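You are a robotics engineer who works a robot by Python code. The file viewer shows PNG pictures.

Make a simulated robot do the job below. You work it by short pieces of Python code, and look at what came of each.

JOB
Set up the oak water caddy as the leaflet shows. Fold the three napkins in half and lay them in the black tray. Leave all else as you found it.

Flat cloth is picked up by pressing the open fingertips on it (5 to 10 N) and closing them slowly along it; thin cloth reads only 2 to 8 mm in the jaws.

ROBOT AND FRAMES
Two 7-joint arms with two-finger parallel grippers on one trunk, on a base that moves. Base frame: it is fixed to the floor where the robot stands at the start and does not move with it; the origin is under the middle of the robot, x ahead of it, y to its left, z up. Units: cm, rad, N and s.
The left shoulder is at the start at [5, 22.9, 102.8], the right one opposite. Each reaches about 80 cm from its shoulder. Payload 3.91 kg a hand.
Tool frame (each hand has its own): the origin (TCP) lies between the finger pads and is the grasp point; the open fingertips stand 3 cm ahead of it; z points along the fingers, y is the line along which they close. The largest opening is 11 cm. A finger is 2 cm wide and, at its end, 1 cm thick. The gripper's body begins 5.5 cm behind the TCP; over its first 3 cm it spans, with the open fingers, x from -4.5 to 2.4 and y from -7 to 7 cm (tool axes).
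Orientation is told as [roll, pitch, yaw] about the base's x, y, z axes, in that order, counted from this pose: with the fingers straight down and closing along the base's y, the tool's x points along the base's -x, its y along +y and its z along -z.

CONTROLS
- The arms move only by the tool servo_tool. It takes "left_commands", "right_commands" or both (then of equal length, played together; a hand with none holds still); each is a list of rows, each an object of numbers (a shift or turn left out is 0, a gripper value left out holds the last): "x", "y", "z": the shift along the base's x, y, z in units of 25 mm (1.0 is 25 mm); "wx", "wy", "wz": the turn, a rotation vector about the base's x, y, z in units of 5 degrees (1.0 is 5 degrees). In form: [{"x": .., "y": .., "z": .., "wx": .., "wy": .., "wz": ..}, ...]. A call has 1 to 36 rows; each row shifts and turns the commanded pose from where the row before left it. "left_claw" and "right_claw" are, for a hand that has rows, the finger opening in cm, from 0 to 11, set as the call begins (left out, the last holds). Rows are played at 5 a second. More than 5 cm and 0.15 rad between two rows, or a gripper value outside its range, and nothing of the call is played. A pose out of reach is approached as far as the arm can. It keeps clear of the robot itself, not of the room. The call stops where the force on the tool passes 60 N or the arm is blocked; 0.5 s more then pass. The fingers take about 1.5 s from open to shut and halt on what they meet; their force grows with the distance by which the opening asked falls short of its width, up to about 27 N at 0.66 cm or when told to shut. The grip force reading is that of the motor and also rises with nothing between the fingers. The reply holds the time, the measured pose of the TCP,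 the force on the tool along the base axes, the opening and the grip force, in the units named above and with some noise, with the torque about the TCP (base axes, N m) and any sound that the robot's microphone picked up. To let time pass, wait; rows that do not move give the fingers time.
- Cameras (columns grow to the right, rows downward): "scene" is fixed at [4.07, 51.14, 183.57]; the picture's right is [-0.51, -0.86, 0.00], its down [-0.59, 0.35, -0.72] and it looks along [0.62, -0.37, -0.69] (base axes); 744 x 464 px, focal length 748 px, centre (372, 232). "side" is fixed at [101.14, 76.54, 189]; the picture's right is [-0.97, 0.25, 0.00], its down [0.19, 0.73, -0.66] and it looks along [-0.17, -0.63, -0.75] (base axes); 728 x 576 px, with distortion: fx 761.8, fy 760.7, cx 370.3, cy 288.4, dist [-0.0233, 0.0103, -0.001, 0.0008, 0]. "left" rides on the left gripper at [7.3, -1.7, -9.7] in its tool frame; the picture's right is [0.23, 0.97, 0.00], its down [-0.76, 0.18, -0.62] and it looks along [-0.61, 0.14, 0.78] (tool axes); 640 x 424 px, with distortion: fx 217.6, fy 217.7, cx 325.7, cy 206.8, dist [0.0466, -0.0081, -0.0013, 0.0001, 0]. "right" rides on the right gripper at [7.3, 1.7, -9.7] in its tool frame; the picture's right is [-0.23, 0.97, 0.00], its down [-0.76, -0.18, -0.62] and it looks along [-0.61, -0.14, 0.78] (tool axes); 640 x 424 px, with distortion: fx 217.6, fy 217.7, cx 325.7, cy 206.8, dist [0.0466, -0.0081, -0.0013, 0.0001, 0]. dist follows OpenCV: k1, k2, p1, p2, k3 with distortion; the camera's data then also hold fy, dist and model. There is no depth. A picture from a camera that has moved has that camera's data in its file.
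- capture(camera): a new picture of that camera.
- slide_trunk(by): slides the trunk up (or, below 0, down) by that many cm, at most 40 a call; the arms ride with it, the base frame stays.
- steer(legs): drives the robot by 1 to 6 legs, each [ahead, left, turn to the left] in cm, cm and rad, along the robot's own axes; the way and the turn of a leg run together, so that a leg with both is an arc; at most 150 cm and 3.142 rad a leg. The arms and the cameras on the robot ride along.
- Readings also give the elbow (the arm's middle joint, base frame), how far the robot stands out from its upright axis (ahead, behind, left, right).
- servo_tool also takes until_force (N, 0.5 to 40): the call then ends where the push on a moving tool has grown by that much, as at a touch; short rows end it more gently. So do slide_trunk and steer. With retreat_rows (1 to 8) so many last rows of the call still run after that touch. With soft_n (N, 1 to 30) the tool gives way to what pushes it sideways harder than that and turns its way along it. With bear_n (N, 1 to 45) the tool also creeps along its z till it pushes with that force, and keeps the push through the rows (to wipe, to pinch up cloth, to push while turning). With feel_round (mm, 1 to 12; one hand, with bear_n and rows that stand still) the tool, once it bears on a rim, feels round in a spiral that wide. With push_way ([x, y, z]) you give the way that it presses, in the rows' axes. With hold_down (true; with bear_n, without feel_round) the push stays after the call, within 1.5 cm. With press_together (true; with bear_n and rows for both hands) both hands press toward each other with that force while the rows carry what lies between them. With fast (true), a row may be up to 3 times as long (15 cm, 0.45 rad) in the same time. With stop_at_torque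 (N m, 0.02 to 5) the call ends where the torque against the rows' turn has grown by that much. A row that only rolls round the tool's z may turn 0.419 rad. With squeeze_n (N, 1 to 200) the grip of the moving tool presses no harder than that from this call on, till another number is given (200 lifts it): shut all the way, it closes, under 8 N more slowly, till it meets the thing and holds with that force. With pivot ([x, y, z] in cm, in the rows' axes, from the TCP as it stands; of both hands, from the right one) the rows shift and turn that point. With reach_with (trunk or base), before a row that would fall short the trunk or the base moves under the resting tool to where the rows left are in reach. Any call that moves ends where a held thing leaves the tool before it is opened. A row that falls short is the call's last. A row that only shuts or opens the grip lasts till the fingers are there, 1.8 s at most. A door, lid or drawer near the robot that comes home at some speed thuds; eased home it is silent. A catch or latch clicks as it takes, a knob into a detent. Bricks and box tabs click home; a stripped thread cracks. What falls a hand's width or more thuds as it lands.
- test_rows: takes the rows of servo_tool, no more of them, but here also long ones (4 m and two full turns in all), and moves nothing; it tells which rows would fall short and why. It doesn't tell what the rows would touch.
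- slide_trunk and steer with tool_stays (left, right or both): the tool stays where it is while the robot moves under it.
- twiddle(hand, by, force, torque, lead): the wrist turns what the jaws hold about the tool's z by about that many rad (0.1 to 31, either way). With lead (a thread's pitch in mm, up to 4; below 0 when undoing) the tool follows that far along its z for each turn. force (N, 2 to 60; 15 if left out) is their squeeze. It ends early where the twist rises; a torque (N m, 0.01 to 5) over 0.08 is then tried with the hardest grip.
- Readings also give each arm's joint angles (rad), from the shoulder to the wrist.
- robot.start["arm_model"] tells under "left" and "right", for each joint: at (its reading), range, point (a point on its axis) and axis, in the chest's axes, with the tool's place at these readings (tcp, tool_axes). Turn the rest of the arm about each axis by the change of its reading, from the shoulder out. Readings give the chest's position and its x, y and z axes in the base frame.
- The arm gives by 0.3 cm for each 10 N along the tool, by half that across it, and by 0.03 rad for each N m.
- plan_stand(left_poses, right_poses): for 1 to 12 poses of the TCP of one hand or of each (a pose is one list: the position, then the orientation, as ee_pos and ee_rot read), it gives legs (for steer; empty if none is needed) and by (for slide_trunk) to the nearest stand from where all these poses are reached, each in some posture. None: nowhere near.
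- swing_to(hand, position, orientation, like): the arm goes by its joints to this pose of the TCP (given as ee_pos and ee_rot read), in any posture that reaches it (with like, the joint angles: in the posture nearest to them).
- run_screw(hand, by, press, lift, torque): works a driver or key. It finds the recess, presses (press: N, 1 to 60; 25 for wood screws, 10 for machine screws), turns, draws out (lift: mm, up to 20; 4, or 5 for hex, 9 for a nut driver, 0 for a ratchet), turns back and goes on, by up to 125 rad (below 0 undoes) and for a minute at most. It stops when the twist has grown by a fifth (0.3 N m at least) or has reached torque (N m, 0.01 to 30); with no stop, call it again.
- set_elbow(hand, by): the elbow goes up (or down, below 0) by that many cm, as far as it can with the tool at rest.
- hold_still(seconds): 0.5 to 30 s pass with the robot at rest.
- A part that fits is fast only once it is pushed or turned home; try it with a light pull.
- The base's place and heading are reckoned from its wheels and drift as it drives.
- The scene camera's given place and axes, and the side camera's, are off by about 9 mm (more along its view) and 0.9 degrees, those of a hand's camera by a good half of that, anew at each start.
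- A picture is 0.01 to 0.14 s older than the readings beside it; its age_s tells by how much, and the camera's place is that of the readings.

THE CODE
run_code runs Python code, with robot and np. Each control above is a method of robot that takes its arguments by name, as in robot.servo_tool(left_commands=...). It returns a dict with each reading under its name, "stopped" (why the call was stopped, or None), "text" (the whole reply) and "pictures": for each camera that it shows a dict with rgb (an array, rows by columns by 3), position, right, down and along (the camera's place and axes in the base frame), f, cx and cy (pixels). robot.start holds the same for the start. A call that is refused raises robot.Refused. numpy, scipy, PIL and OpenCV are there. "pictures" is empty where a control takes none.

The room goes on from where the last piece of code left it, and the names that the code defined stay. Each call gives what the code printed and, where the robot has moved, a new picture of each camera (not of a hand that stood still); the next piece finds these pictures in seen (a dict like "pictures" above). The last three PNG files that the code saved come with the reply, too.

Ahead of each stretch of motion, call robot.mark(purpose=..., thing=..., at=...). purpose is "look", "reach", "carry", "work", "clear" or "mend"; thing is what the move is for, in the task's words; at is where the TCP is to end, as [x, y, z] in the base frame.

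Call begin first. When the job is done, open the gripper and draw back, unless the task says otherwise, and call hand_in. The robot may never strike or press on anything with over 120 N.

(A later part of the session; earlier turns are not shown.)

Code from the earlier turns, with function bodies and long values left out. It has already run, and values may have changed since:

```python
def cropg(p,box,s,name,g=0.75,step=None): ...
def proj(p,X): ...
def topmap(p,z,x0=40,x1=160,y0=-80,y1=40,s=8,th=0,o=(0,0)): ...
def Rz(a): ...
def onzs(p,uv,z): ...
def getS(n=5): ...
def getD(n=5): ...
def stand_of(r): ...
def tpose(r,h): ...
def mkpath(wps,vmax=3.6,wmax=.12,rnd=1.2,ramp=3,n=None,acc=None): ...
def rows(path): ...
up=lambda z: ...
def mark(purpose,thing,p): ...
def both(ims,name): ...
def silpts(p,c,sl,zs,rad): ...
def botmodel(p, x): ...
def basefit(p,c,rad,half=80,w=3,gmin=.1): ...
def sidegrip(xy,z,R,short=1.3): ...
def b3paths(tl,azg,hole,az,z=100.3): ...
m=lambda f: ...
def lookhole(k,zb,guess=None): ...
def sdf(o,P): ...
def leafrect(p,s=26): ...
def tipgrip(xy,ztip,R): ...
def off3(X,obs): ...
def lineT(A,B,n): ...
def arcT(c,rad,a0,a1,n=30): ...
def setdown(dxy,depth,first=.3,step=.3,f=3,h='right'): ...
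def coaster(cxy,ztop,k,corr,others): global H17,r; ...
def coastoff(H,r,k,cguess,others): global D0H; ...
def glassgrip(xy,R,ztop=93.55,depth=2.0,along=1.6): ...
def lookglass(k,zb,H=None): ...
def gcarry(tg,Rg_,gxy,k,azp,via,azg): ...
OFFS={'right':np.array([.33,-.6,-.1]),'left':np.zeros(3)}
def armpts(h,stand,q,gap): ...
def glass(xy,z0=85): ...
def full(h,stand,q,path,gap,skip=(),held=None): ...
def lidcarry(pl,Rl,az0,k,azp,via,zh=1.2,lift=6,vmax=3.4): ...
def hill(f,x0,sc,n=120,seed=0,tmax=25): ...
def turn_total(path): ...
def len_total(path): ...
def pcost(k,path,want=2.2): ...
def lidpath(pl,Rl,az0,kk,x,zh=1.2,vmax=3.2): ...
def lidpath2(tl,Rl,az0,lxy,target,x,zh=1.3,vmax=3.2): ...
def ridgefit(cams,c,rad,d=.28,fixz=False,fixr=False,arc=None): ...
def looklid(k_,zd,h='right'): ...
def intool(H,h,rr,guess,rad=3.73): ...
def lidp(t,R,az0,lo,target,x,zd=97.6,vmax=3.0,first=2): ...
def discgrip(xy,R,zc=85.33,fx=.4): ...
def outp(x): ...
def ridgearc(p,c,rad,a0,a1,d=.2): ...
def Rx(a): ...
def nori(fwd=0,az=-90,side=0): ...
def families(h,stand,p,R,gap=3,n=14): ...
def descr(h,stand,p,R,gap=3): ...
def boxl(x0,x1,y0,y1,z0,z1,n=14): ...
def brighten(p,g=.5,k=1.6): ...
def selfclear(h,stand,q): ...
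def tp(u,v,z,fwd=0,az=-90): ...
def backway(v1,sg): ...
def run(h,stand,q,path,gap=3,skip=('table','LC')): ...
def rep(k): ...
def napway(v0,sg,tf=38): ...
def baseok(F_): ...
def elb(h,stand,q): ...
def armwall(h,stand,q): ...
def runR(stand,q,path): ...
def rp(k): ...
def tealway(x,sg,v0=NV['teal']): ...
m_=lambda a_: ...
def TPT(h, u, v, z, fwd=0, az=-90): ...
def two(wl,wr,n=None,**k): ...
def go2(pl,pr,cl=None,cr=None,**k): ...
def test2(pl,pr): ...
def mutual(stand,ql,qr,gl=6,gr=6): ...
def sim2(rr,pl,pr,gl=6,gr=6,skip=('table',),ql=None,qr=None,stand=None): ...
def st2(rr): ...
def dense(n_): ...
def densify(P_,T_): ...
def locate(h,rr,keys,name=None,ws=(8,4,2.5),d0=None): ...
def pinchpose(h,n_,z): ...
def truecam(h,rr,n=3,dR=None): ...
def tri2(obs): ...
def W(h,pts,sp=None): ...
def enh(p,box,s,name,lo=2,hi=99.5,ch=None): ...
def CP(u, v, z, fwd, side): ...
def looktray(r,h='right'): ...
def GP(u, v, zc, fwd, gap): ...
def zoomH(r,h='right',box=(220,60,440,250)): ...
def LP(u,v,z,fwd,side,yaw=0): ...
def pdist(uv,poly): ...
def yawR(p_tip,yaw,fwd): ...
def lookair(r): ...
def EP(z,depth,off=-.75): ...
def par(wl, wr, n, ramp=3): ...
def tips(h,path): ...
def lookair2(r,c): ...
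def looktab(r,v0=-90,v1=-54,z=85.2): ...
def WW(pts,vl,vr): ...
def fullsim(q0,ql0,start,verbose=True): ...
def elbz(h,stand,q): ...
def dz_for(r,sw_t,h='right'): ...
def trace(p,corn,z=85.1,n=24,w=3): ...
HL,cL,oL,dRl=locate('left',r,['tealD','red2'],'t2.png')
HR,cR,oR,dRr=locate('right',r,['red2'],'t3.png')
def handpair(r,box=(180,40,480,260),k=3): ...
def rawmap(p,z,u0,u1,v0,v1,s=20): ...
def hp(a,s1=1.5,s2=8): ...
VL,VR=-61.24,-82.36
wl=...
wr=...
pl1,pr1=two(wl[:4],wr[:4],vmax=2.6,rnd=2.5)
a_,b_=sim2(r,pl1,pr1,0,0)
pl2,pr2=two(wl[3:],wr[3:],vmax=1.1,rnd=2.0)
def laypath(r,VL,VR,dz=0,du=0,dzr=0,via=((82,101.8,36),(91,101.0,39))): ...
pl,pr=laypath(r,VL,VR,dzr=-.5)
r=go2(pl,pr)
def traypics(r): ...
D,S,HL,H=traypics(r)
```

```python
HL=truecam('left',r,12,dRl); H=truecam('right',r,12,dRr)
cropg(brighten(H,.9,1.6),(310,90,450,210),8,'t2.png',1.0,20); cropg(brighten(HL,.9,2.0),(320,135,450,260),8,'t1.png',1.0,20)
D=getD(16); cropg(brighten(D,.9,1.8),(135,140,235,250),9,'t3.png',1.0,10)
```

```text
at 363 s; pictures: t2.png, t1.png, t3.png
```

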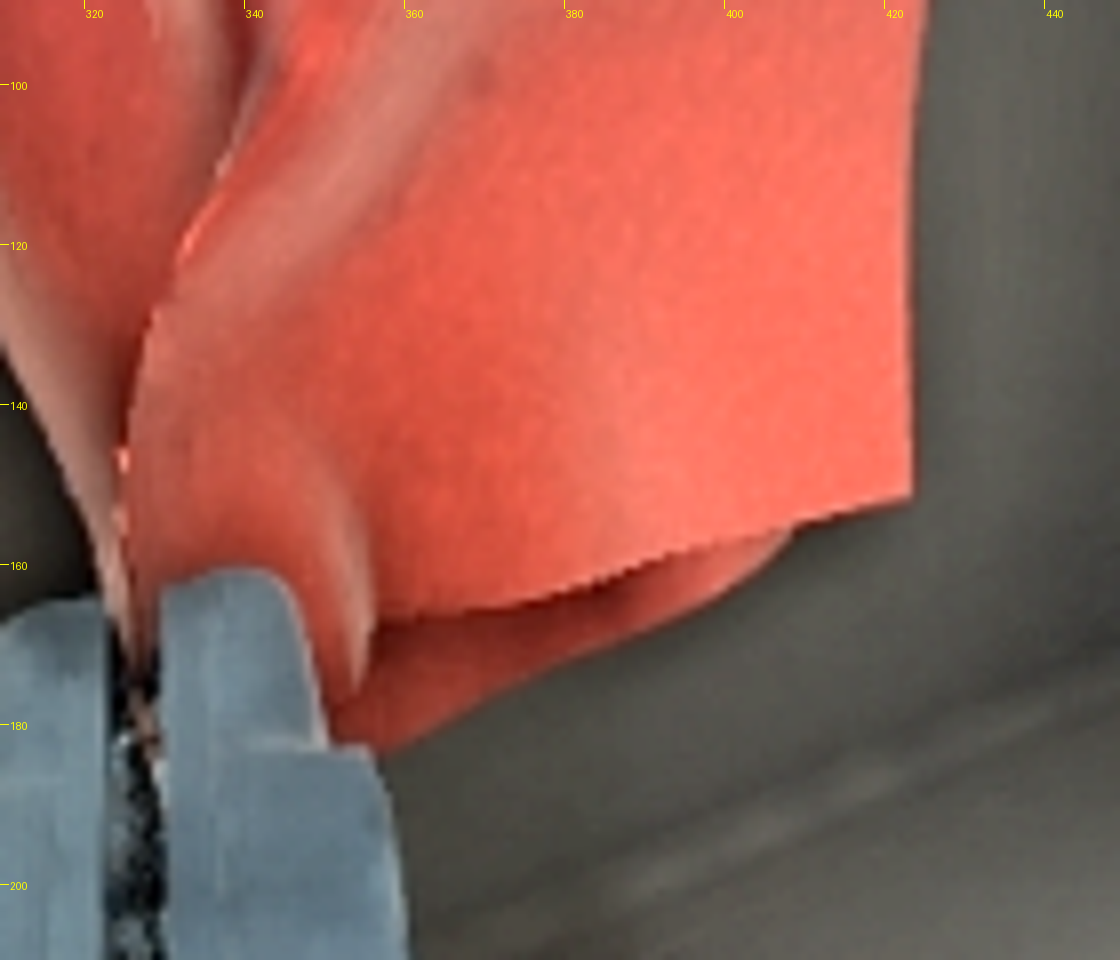

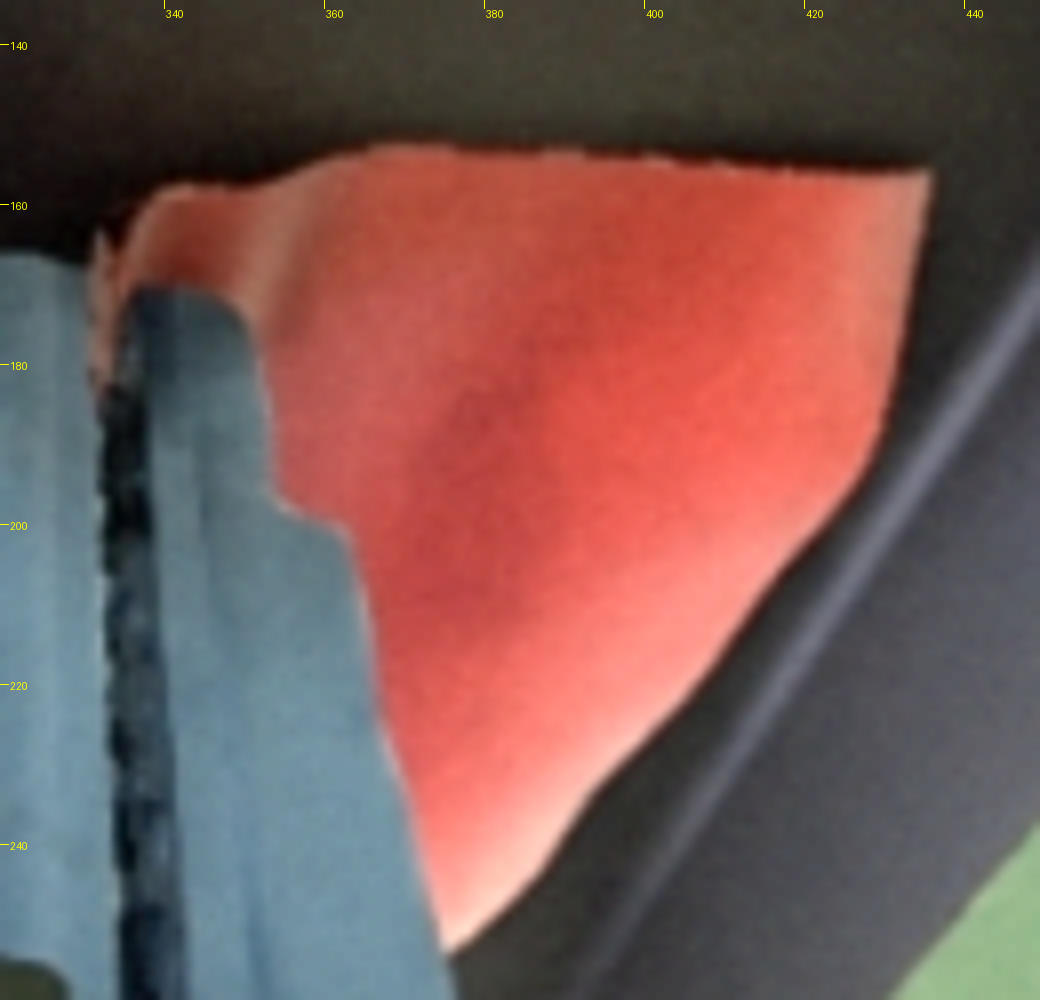

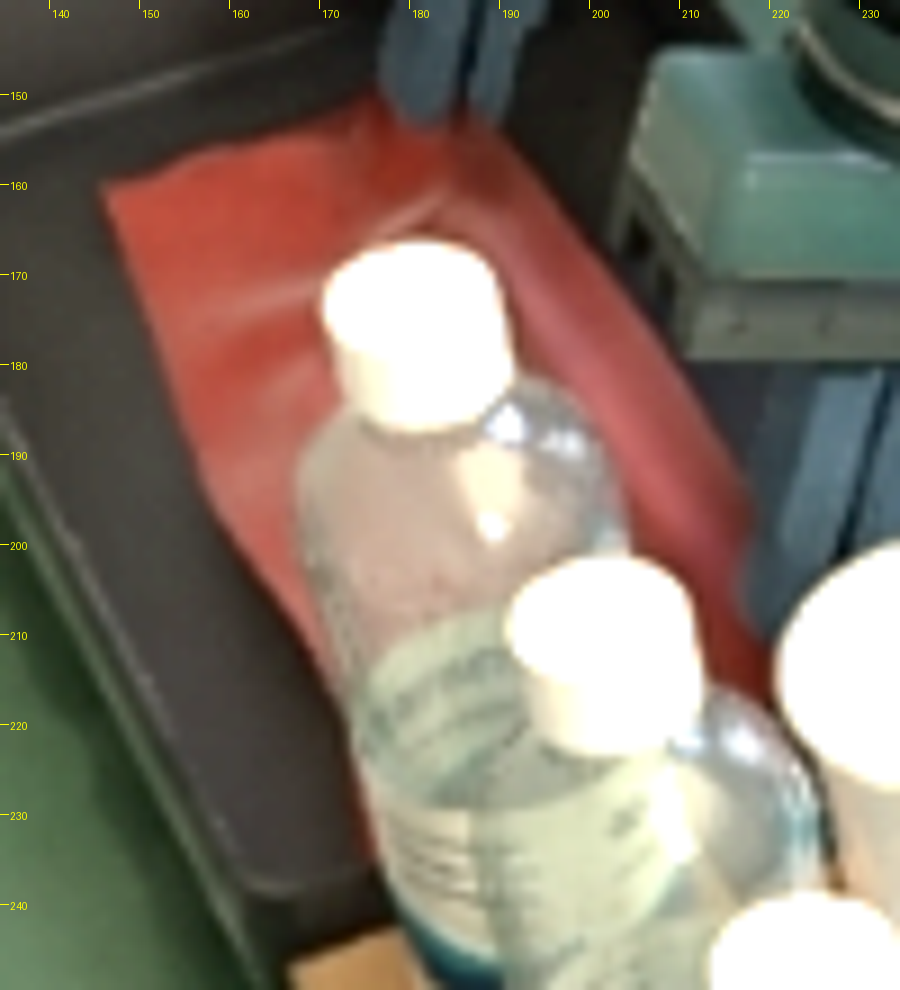

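```python
wl=[tpose(r,'left')]+[TPT('left',u,VL,z,f) for u,z,f in[(92.5,92.3,31),(96,96.6,39),(98.4,97.6,43)]]
wr=[tpose(r,'right')]+[TPT('right',u,VR,z,f) for u,z,f in[(92.8,92.2,31),(96.3,96.3,39),(98.8,97.2,43)]]
pl,pr=two(wl,wr,vmax=2.2,rnd=1.5); sim2(r,pl,pr,0,0)
mark('mend','red napkin',pr[-1][0]); r=go2(pl,pr); st2(r)
D=getD(10); S=getS(8); HL=truecam('left',r,8,dRl); H=truecam('right',r,8,dRr)
both([cropg(brighten(HL,.9,1.6),(200,60,400,280),4,'t2.png',1.0,20),cropg(brighten(H,.9,1.5),(160,0,380,220),4,'t2.png',1.0,20)],'t2.png')
both([cropg(brighten(D,.9,1.7),(105,100,225,250),6,'t1.png',1.0,10),cropg(brighten(S,.9,1.7),(420,30,540,180),6,'t1.png',1.0,10)],'t1.png')
```

```text
10 rows
 L mg 0.42 sp 0.03 cl (2.1, 'trayN', 'finger', 0) self 5.7 wall 23.9 tab 19.1 sw [-71, -69, -66, -63] 
 R mg 0.37 sp 0.06 cl (2.5, 'trayN', 'finger', 0) self 5.1 wall 2.8 tab 16.6 sw [170, 171, 172, 173]
 elbow-wall 6.3 mutual (6.0, 'body', 'cam') 
 ql [ 1.55  0.01 -2.09  1.    1.   -1.02  0.09] qr [ 0.98 -0.03 -0.15  0.71  0.27 -0.95  1.34]
left stop: None | t 364.9 | T [ 96.03 -60.86  99.83] z [0.681, -0.002, -0.732] gap 0.2 grip 14.1 F [-0.34 -0.12  1.  ] M [-0.02  0.07 -0.01] 
   q [ 1.54  0.01 -2.09  0.99  1.   -1.02  0.08] sw -64 elbow [ 72.17 -35.71 126.09] stand [ 31.37 -45.39 -17.57 127.93]
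   ["left joints allow a turn about the tool's z of: [3.142, -3.84]", "right joints allow a turn about the tool's z of: [1.92, -4.712]"]
right stop: None | t 364.9 | T [ 97.59 -81.68  99.85] z [0.676, 0.001, -0.736] gap 0.24 grip 15.3 F [-0.02  0.32 -0.3 ] M [-0.   -0.01 -0.02] 
   q [ 0.99 -0.02 -0.17  0.69  0.28 -0.95  1.34] sw 172 elbow [ 55.24 -75.94 112.61] stand [ 31.37 -45.39 -17.57 127.93]
   ["left joints allow a turn about the tool's z of: [3.142, -3.84]", "right joints allow a turn about the tool's z of: [1.92, -4.712]"]
   right elbow-wall 6.3 self 5.2
at 367 s; pictures: scene, right, left, side, t2.png, t1.png
```

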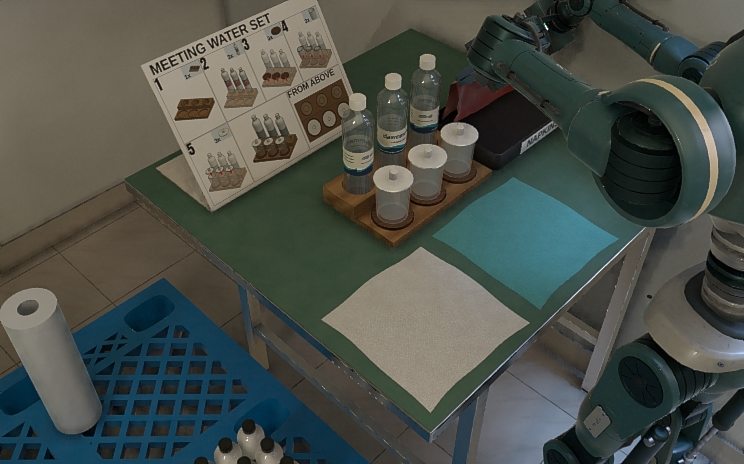

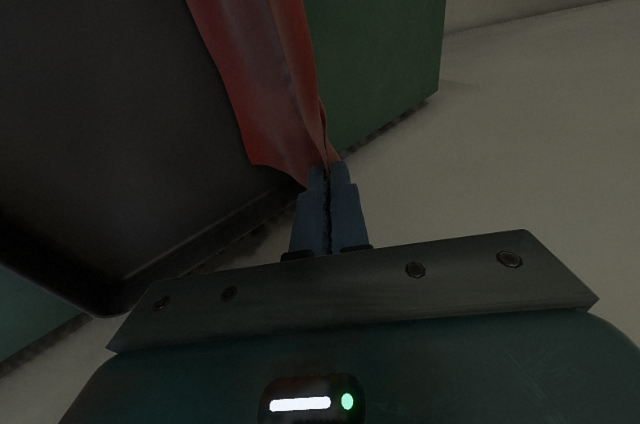

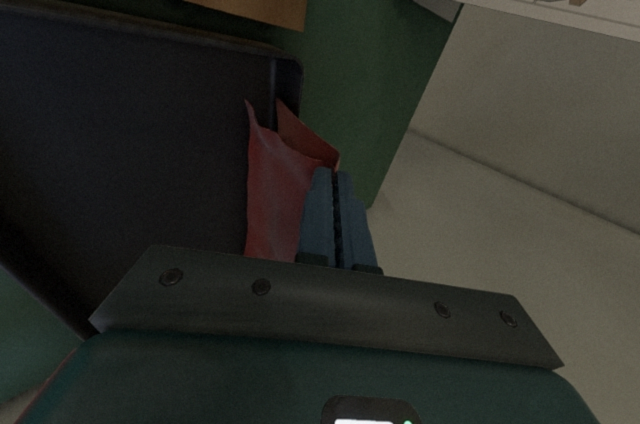

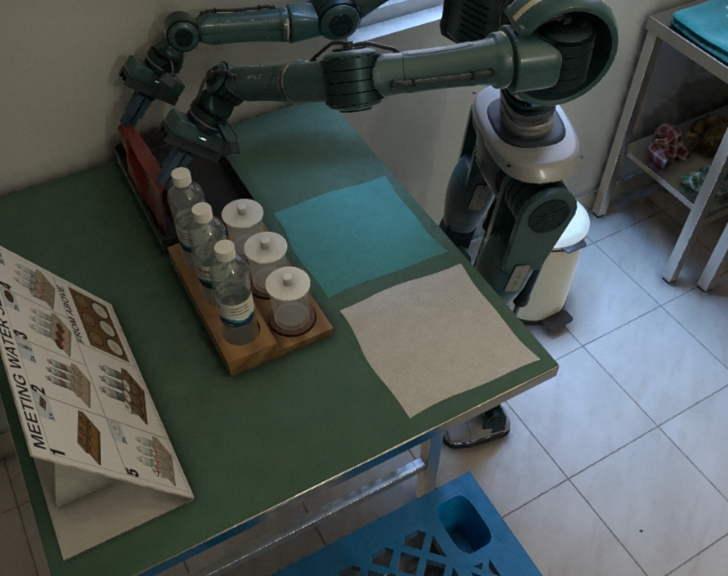

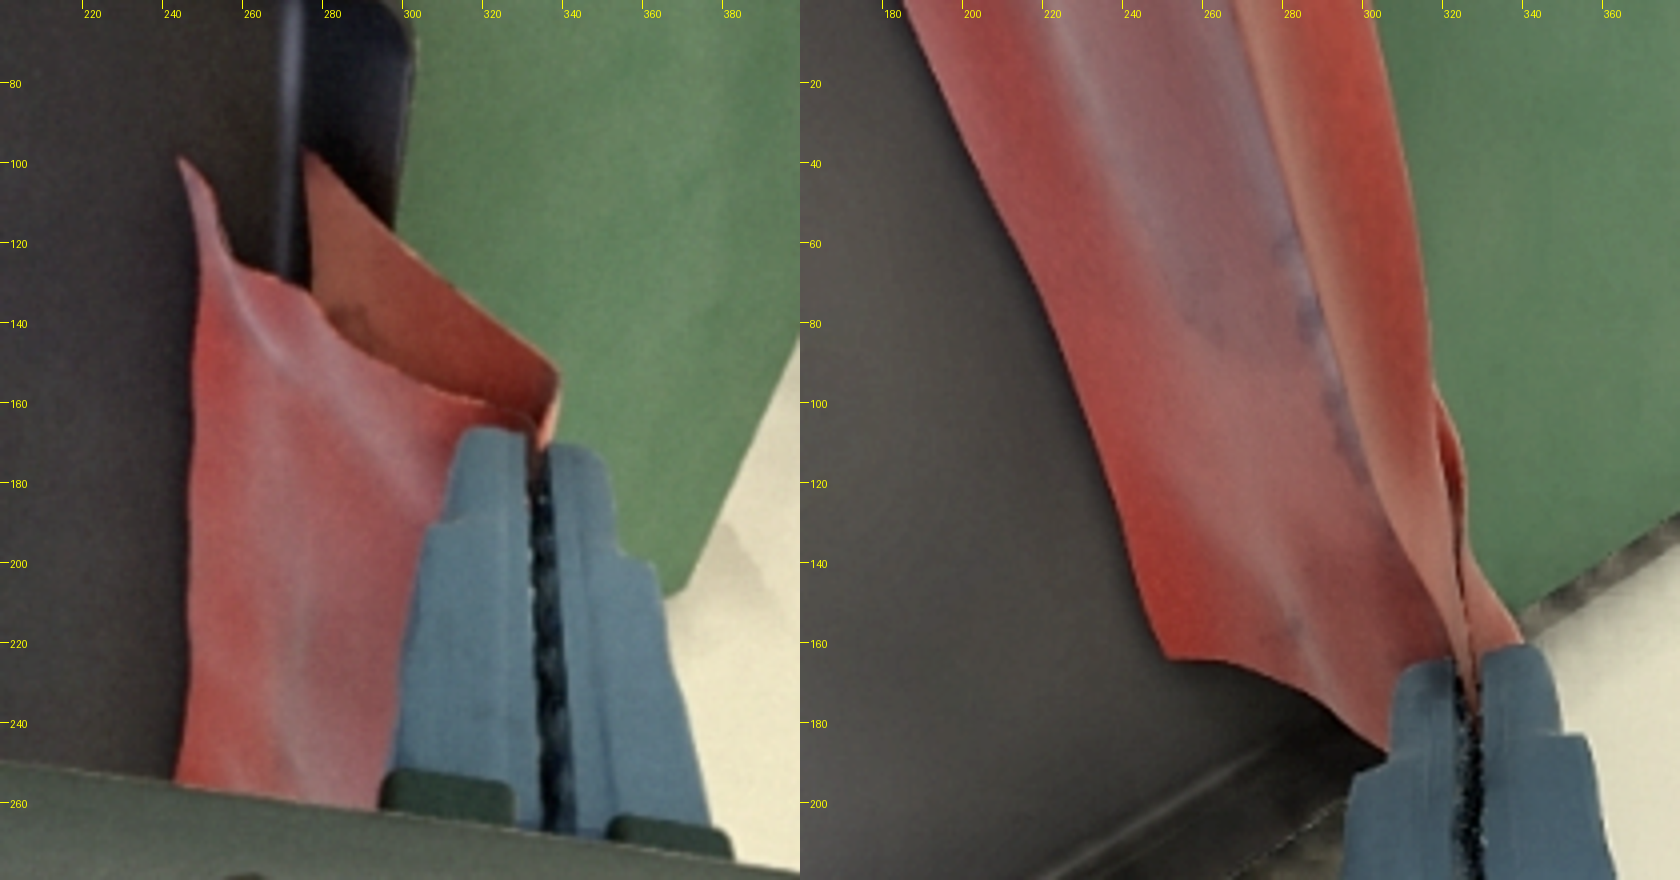

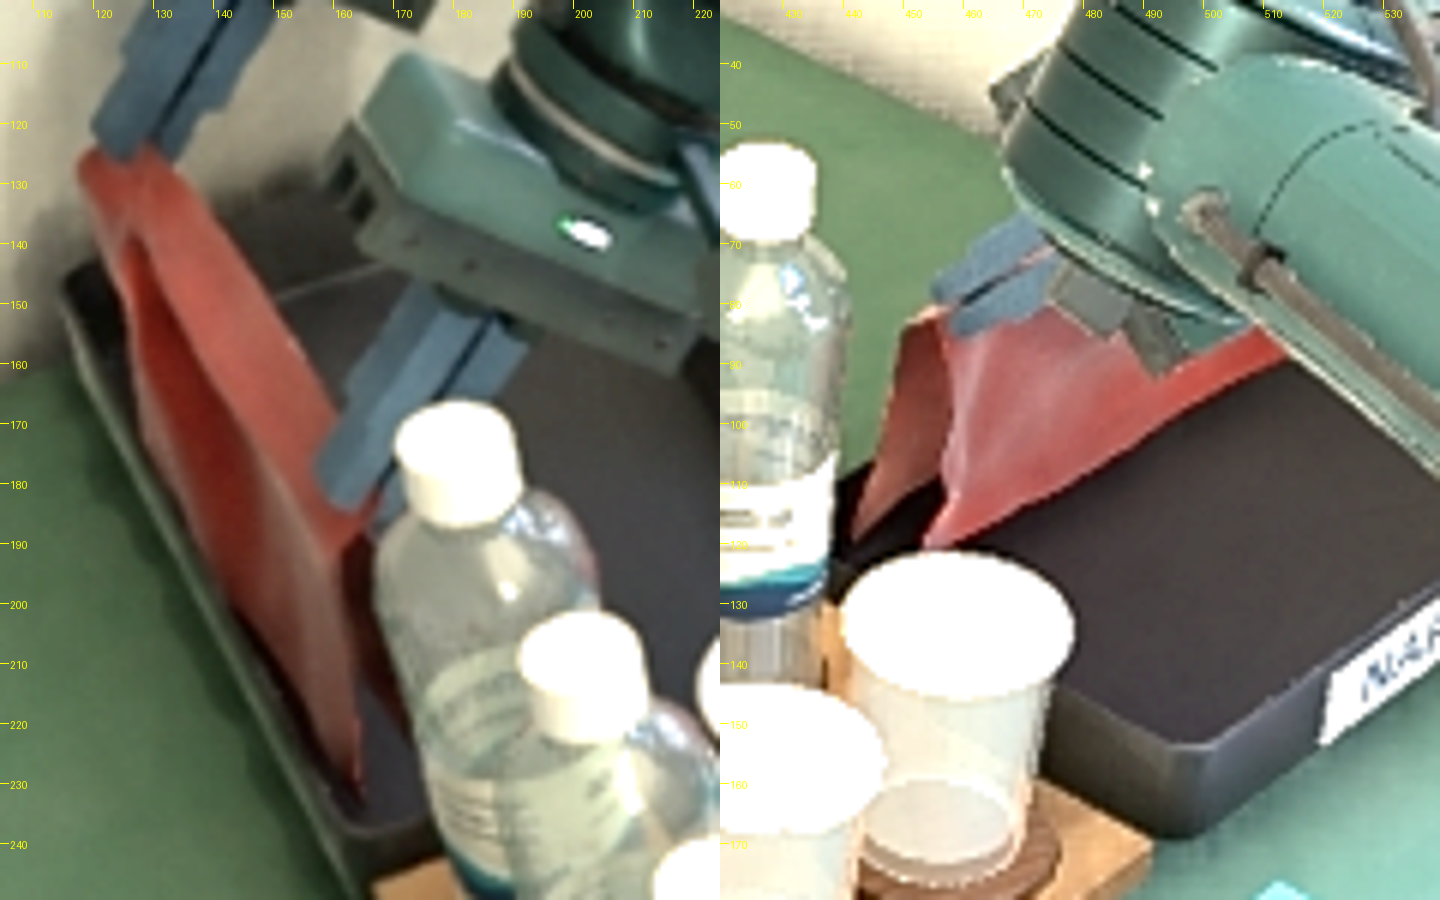

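```python
print('farL',tri2([(D,(164.5,233)),(S,(441.5,120)),(HL,(275,95))])); print('nearL',tri2([(S,(453.5,120.5)),(HL,(244,98))]))
eS=[(453.5,120.5),(470,114),(482,107.5),(497,98),(514,89),(540,76)]
for cam,uv in[(HL,(248,130)),(HL,(247,160)),(HL,(246,200)),(HL,(243,254)),(H,(185,0)),(H,(210,50)),(H,(232,100)),(H,(251,163))]:
    P=np.array([onzs(cam,np.array([uv],float),z)[0] for z in np.arange(85,93,.05)]); d=[pdist(x,eS) for x in proj(S,P)]; i=int(np.argmin(d)); print(uv,P[i].round(1),round(d[i],1),'| at z87.5',P[50].round(1))
print(tips('left',[tpose(r,'left')]),tips('right',[tpose(r,'right')]))
```

```text
farL (array([100.55, -59.3 ,  87.64]), [0.17, 0.06, 0.16])
nearL (array([ 96.64, -58.69,  89.68]), [0.11, 0.11])
(248, 130) [ 97.4 -61.6  88.4] 0.0 | at z87.5 [ 98.  -62.1  87.5]
(247, 160) [ 98.  -65.3  87.2] 0.0 | at z87.5 [ 97.8 -65.1  87.5]
(246, 200) [ 98.3 -71.3  86.2] 0.0 | at z87.5 [ 97.6 -70.1  87.5]
(243, 254) [ 97.7 -81.3  86.2] 0.0 | at z87.5 [ 97.1 -79.5  87.5]
(185, 0) [ 99.3 -71.5  85.1] 0.0 | at z87.5 [ 98.5 -71.9  87.5]
(210, 50) [ 99.4 -74.4  85. ] 0.4 | at z87.5 [ 98.5 -74.5  87.5]
(232, 100) [ 99.3 -78.1  85. ] 0.1 | at z87.5 [ 98.4 -77.7  87.5]
(251, 163) [ 97.9 -83.7  85.8] 0.0 | at z87.5 [ 97.4 -83.   87.5]
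[[ 98.42 -61.34  97.61]] [[ 98.82 -82.42  97.26]]
at 367 s; pictures: none, as the robot has not moved
```

```python
def combpath(r,VL,VR,pre,dz=0,ufar=104.6,side=6):
    P=list(pre)+[(ufar,100.6,57),(ufar+.2,97.6,57),(101.5,95,52),(95,91.6,40),(91.2,88.8+dz,29),(88.5,86.7+dz,22)]; k=len(pre)
    wl=[tpose(r,'left')]+[LP(u,VL,z,f,side*np.clip((u-96)/6,0,1)) for u,z,f in P]; wr=[tpose(r,'right')]+[TPT('right',u,VR,z,f) for u,z,f in P]
    a,b=two(wl[:k+3],wr[:k+3],vmax=2.0,wmax=.09,rnd=1.2); c,d=two(wl[k+2:],wr[k+2:],vmax=1.5,wmax=.07,rnd=1.6)
    return a,b,c,d
a,b,c,d=combpath(r,VL,VR,[(99.3,100.6,47)])
x,y=sim2(r,a,b,0,0); sim2(r,c,d,0,0,ql=x,qr=y); print(tips('right',b).round(1)); test2(a+c[1:],b+d[1:])
```

```text
9 rows
 L mg 0.25 sp 0.10 cl (1.4, 'B2', 'cam', 8) self 4.2 wall 22.7 tab 21.3 sw [-64, -62, -58, -58] 
 R FAIL
Traceback (most recent call last):
  File "code223", line 8, in <module>
    x,y=sim2(r,a,b,0,0); sim2(r,c,d,0,0,ql=x,qr=y); print(tips('right',b).round(1)); test2(a+c[1:],b+d[1:])
    ^^^
TypeError: cannot unpack non-iterable NoneType object
at 367 s; pictures: none, as the robot has not moved
```

```python
s_=stand_of(r); qr=np.array(r['right_joint angles']); ql=np.array(r['left_joint angles'])
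def RP(u,v,z,fwd,side=0,yaw=0):
    R_=Rz(np.radians(yaw))@nori(fwd,-90,side); return (np.array([u,v,z])-3*R_[:,2]-OFFS['right'],R_)
for u in(103.5,104.5):
  for f in(57,62,67,72):
    for sd in(0,-8):
        out=[]
        for z in(100.6,97.6):
            k=runR(s_,qr,mkpath([tpose(r,'right'),RP(u,VR,z,f,sd)])); out.append(None if k is None else round(k['Q'][-1][3],2))
        kl=run('left',s_,ql,mkpath([tpose(r,'left'),LP(u,VL,100.6,f,8),LP(u,VL,97.6,f,8)]),0,('table',))
        print(u,f,sd,out,kl and (kl['cl'],kl['mg'],kl['self']))
```

```text
103.5 57 0 [np.float64(0.52), np.float64(0.35)] ((2.5, 'B2', 'cam', 7), np.float64(0.26), 4.3)
103.5 57 -8 [np.float64(0.57), np.float64(0.42)] ((2.5, 'B2', 'cam', 7), np.float64(0.26), 4.3)
103.5 62 0 [np.float64(0.6), np.float64(0.44)] ((2.8, 'B2', 'cam', 6), np.float64(0.26), 4.3)
103.5 62 -8 [np.float64(0.63), np.float64(0.49)] ((2.8, 'B2', 'cam', 6), np.float64(0.26), 4.3)
103.5 67 0 [np.float64(0.63), np.float64(0.48)] ((3.1, 'B2', 'cam', 6), np.float64(0.25), 4.2)
103.5 67 -8 [np.float64(0.66), np.float64(0.52)] ((3.1, 'B2', 'cam', 6), np.float64(0.25), 4.2)
103.5 72 0 [np.float64(0.64), np.float64(0.47)] ((2.8, 'knobR', 'cam', 9), np.float64(0.21), 4.1)
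103.5 72 -8 [np.float64(0.66), np.float64(0.5)] ((2.8, 'knobR', 'cam', 9), np.float64(0.21), 4.1)
104.5 57 0 [np.float64(0.3), None] ((1.8, 'B2', 'cam', 6), np.float64(0.23), 4.1)
104.5 57 -8 [np.float64(0.39), None] ((1.8, 'B2', 'cam', 6), np.float64(0.23), 4.1)
104.5 62 0 [np.float64(0.44), np.float64(0.13)] ((2.0, 'B2', 'cam', 6), np.float64(0.24), 4.1)
104.5 62 -8 [np.float64(0.49), np.float64(0.23)] ((2.0, 'B2', 'cam', 6), np.float64(0.24), 4.1)
104.5 67 0 [np.float64(0.49), np.float64(0.16)] ((2.2, 'B2', 'cam', 7), np.float64(0.23), 4.0)
104.5 67 -8 [np.float64(0.53), np.float64(0.3)] ((2.2, 'B2', 'cam', 7), np.float64(0.23), 4.0)
104.5 72 0 [np.float64(0.5), np.float64(0.14)] ((2.3, 'B2', 'cam', 9), np.float64(0.21), 3.9)
104.5 72 -8 [np.float64(0.53), np.float64(0.26)] ((2.3, 'B2', 'cam', 9), np.float64(0.21), 3.9)
at 367 s; pictures: none, as the robot has not moved
```

```python
P=[(99.3,100.6,49),(103.7,100.9,63),(103.7,98.4,63)]
wl=[tpose(r,'left')]+[LP(u+.3*(u>102),VL,z,f,7*np.clip((u-97)/6,0,1)) for u,z,f in P]; wr=[tpose(r,'right')]+[RP(u,VR,z,f,-4*np.clip((u-97)/6,0,1)) for u,z,f in P]
a,b=two(wl,wr,vmax=1.5,wmax=.08,rnd=.8); x,y=sim2(r,a,b,0,0); print(robot.test_rows(left_commands=rows(a),right_commands=rows(b))['text'])
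```

```text
10 rows
 L mg 0.27 sp 0.07 cl (2.4, 'B2', 'cam', 8) self 4.4 wall 22.7 tab 20.4 sw [-64, -61, -56, -55] 
 R mg 0.35 sp 0.14 cl (2.8, 'wall', 'wrist', 0) self 5.0 wall 2.8 tab 19.0 sw [172, 172, 173, 173]
 elbow-wall 6.3 mutual (4.6, 'body', 'cam') 
 ql [ 1.44 -0.14 -2.26  0.72  0.7  -0.99  0.21] qr [ 1.   -0.05 -0.17  0.5   0.45 -0.42  1.12]
every row is in reach
at 367 s; pictures: scene, side
```

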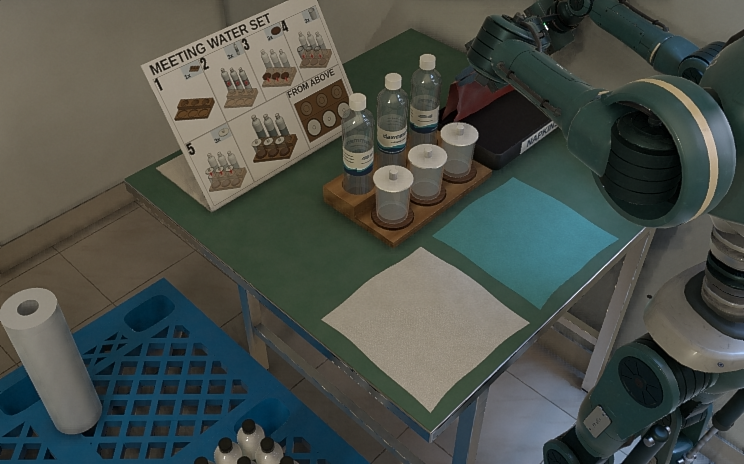

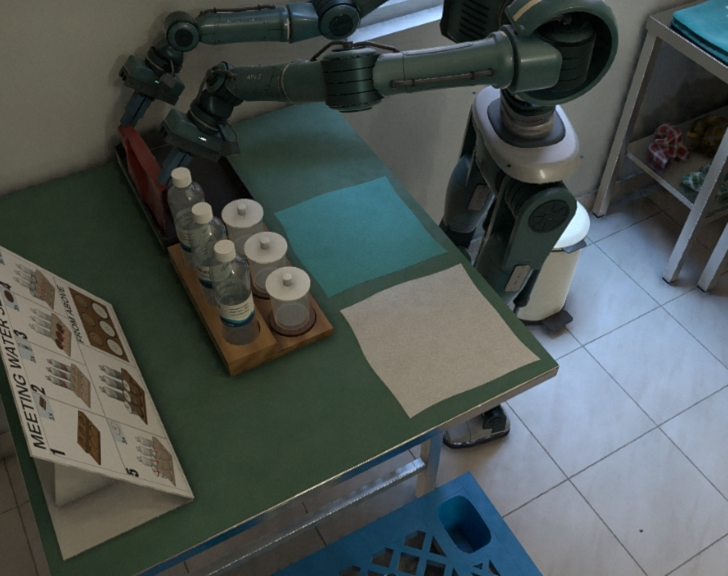

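```python
mark('mend','red napkin',b[-1][0]); r=go2(a,b); st2(r)
def farpics(r):
    D=getD(8); S=getS(6); HL=truecam('left',r,6,dRl); H=truecam('right',r,6,dRr)
    both([cropg(brighten(HL,.9,1.6),(120,40,400,280),3,'t2.png',1.0,20),cropg(brighten(H,.9,1.5),(100,0,380,240),3,'t2.png',1.0,20)],'t2.png')
    both([cropg(brighten(D,.9,1.7),(80,100,200,250),6,'t1.png',1.0,10),cropg(brighten(S,.9,1.7),(410,20,530,170),6,'t1.png',1.0,10)],'t1.png'); return D,S,HL,H
D,S,HL,H=farpics(r)
```

```text
left stop: None | t 368.9 | T [100.92 -60.92  99.77] z [0.889, 0.059, -0.454] gap 0.2 grip 14.5 F [-0.32 -0.02  0.9 ] M [-0.03  0.09  0.01] 
   q [ 1.4  -0.11 -2.14  0.71  0.6  -1.02  0.17] sw -63 elbow [ 70.2  -38.92 121.7 ] stand [ 31.37 -45.39 -17.57 127.96]
   ["left joints allow a turn about the tool's z of: [3.316, -3.142]", "right joints allow a turn about the tool's z of: [3.316, -6.283]"]
right stop: None | t 368.9 | T [101.8  -81.47 100.06] z [0.892, -0.035, -0.452] gap 0.24 grip 15.2 F [-0.41  0.42 -0.4 ] M [-0.03 -0.04 -0.05] 
   q [ 1.   -0.05 -0.16  0.5   0.43 -0.41  1.12] sw 173 elbow [ 55.65 -75.12 112.9 ] stand [ 31.37 -45.39 -17.57 127.96]
   ["left joints allow a turn about the tool's z of: [3.316, -3.142]", "right joints allow a turn about the tool's z of: [3.316, -6.283]"]
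   right elbow-wall 7.2 self 5.0
at 370 s; pictures: scene, right, left, side, t2.png, t1.png
```

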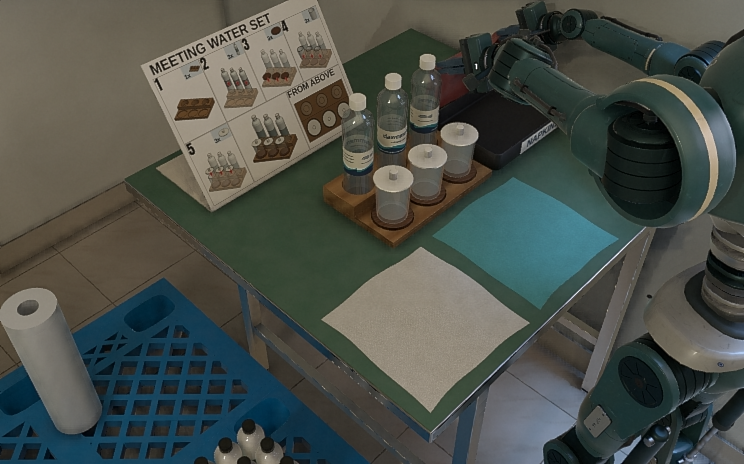

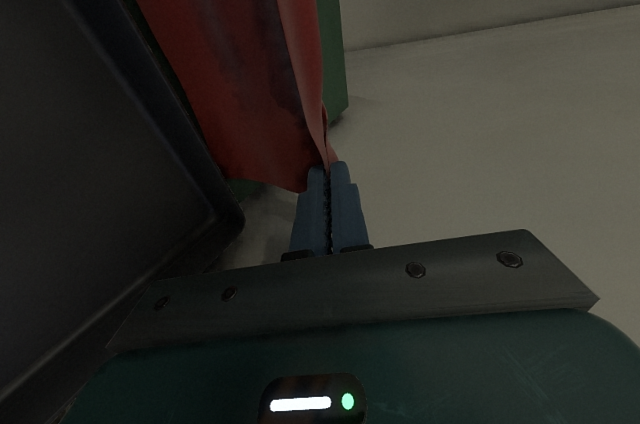

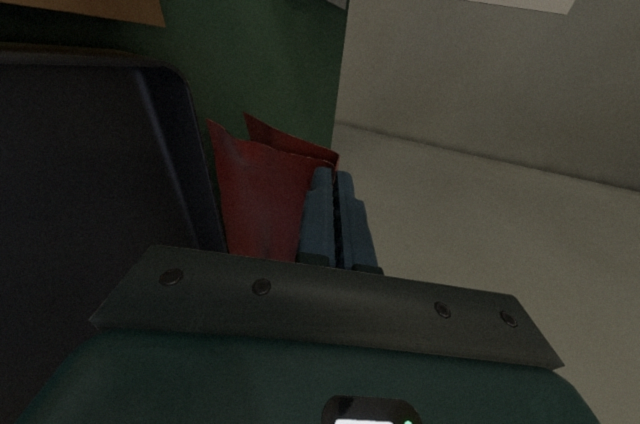

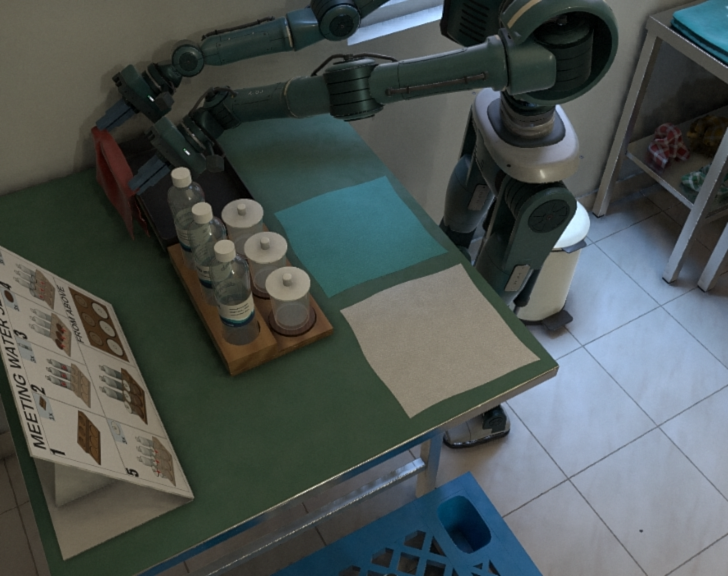

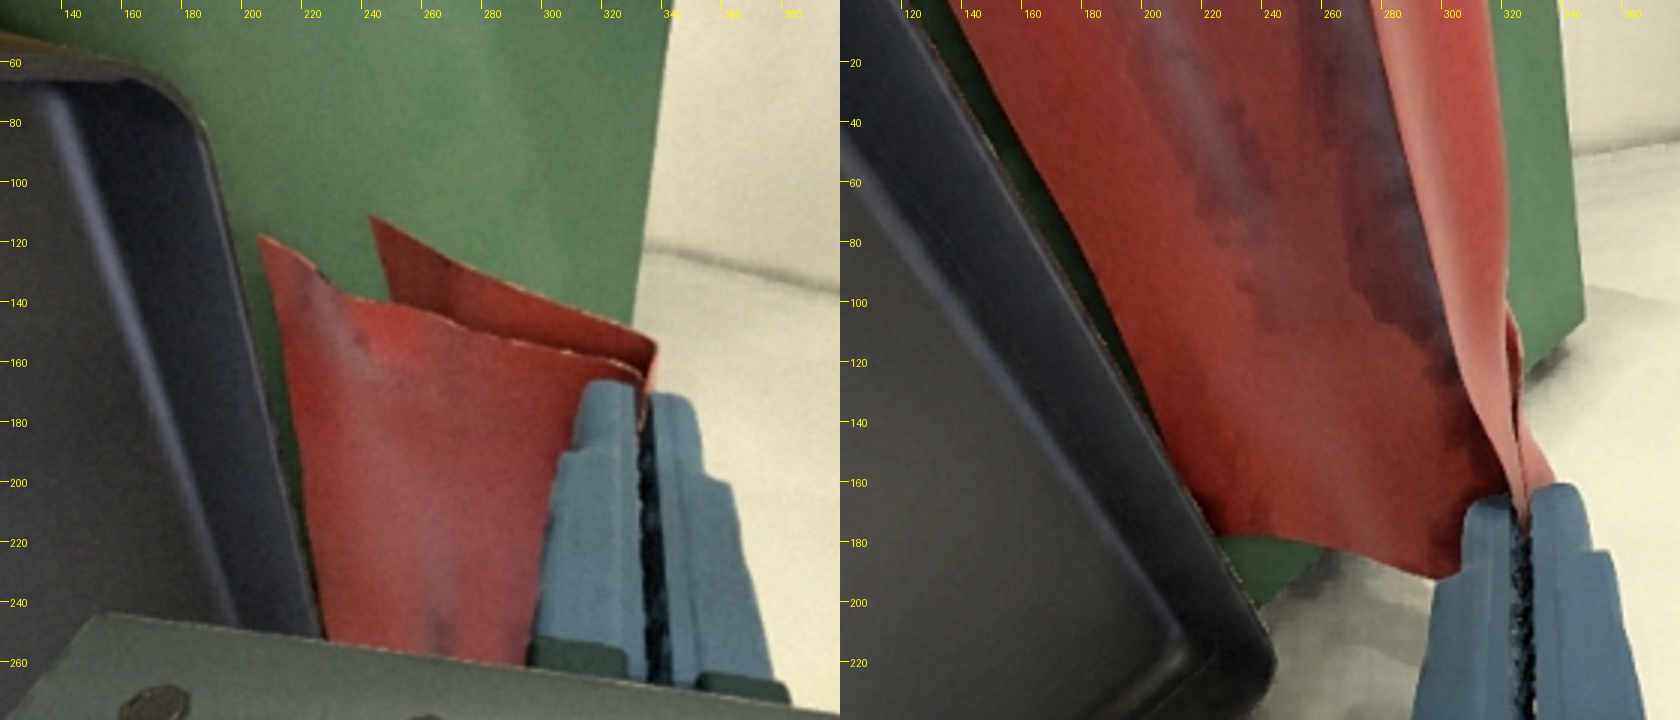

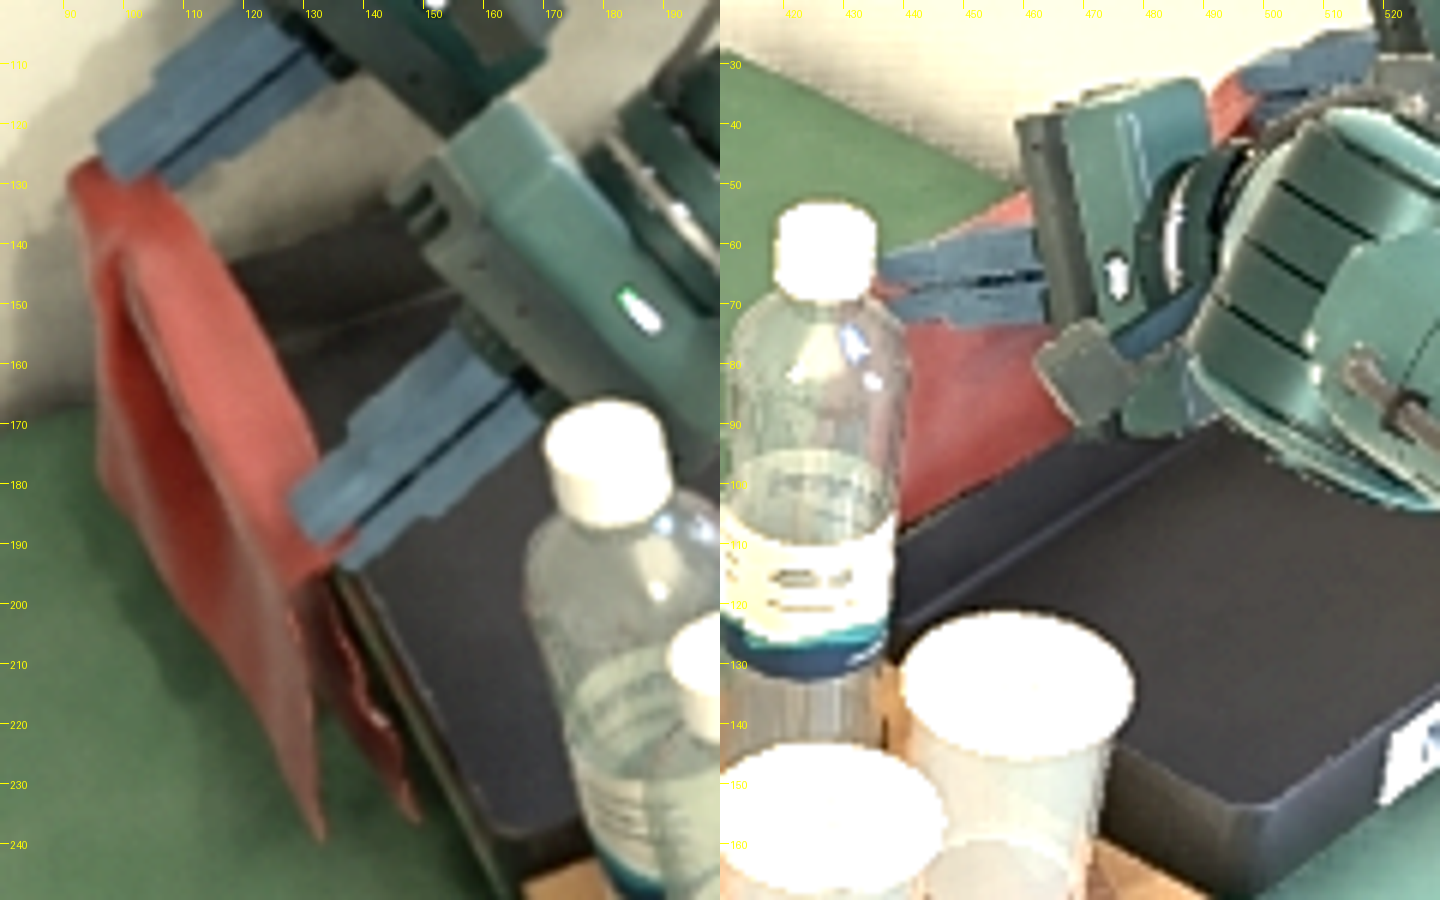

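```python
def drawpath(r,VL,VR,dz=0,uend=88.5):
    P=[(103.1,96.2,62),(100.3,93.6,54),(95,90.8+dz*.5,40),(91.2,88.5+dz,29),(uend,86.7+dz,22)]
    wl=[tpose(r,'left')]+[LP(u,VL,z,f,7*np.clip((u-96)/6,0,1)) for u,z,f in P]; wr=[tpose(r,'right')]+[RP(u,VR,z,f,-4*np.clip((u-97)/6,0,1)) for u,z,f in P]
    return two(wl,wr,vmax=1.3,wmax=.06,rnd=1.6)
a,b=drawpath(r,VL,VR); sim2(r,a,b,0,0); t_=robot.test_rows(left_commands=rows(a),right_commands=rows(b))['text']; print(t_)
if 'every row' in t_:
    mark('carry','red napkin',b[-1][0]); r=go2(a,b); st2(r); D,S,HL,H=traypics(r)
```

```text
18 rows
 L mg 0.29 sp 0.05 cl (2.0, 'lidR', 'cam', 11) self 4.5 wall 22.7 tab 18.5 sw [-63, -63, -66, -70, -74, -77, -79] 
 R mg 0.35 sp 0.08 cl (2.2, 'trayN', 'finger', 18) self 5.0 wall 2.8 tab 16.3 sw [173, 173, 173, 172, 171, 170, 169]
 elbow-wall 6.2 mutual (4.5, 'body', 'cam') 
 ql [ 1.32  0.04 -1.9   1.01  1.11 -1.09 -0.06] qr [ 0.79  0.03 -0.21  0.85  0.23 -1.25  1.39]
every row is in reach
left stop: None | t 373.7 | T [ 87.07 -60.73  89.49] z [0.381, -0.001, -0.925] gap 0.2 grip 14.1 F [ 0.17 -0.15  1.1 ] M [-0.    0.07  0.  ] 
   q [ 1.31  0.04 -1.89  1.01  1.09 -1.1  -0.06] sw -80 elbow [ 71.34 -34.56 119.29] stand [ 31.37 -45.38 -17.57 127.94]
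   ["left joints allow a turn about the tool's z of: [2.967, -3.84]", "right joints allow a turn about the tool's z of: [1.92, -4.712]"]
right stop: None | t 373.7 | T [ 88.14 -81.6   89.85] z [0.381, -0.002, -0.925] gap 0.24 grip 15.1 F [ 0.22  0.46 -0.1 ] M [-0.04 -0.02 -0.03] 
   q [ 0.79  0.02 -0.19  0.86  0.22 -1.25  1.39] sw 170 elbow [ 51.4  -76.09 107.4 ] stand [ 31.37 -45.38 -17.57 127.94]
   ["left joints allow a turn about the tool's z of: [2.967, -3.84]", "right joints allow a turn about the tool's z of: [1.92, -4.712]"]
   right elbow-wall 6.3 self 5.2
at 374 s; pictures: scene, right, left, side, t2.png, t1.png
```

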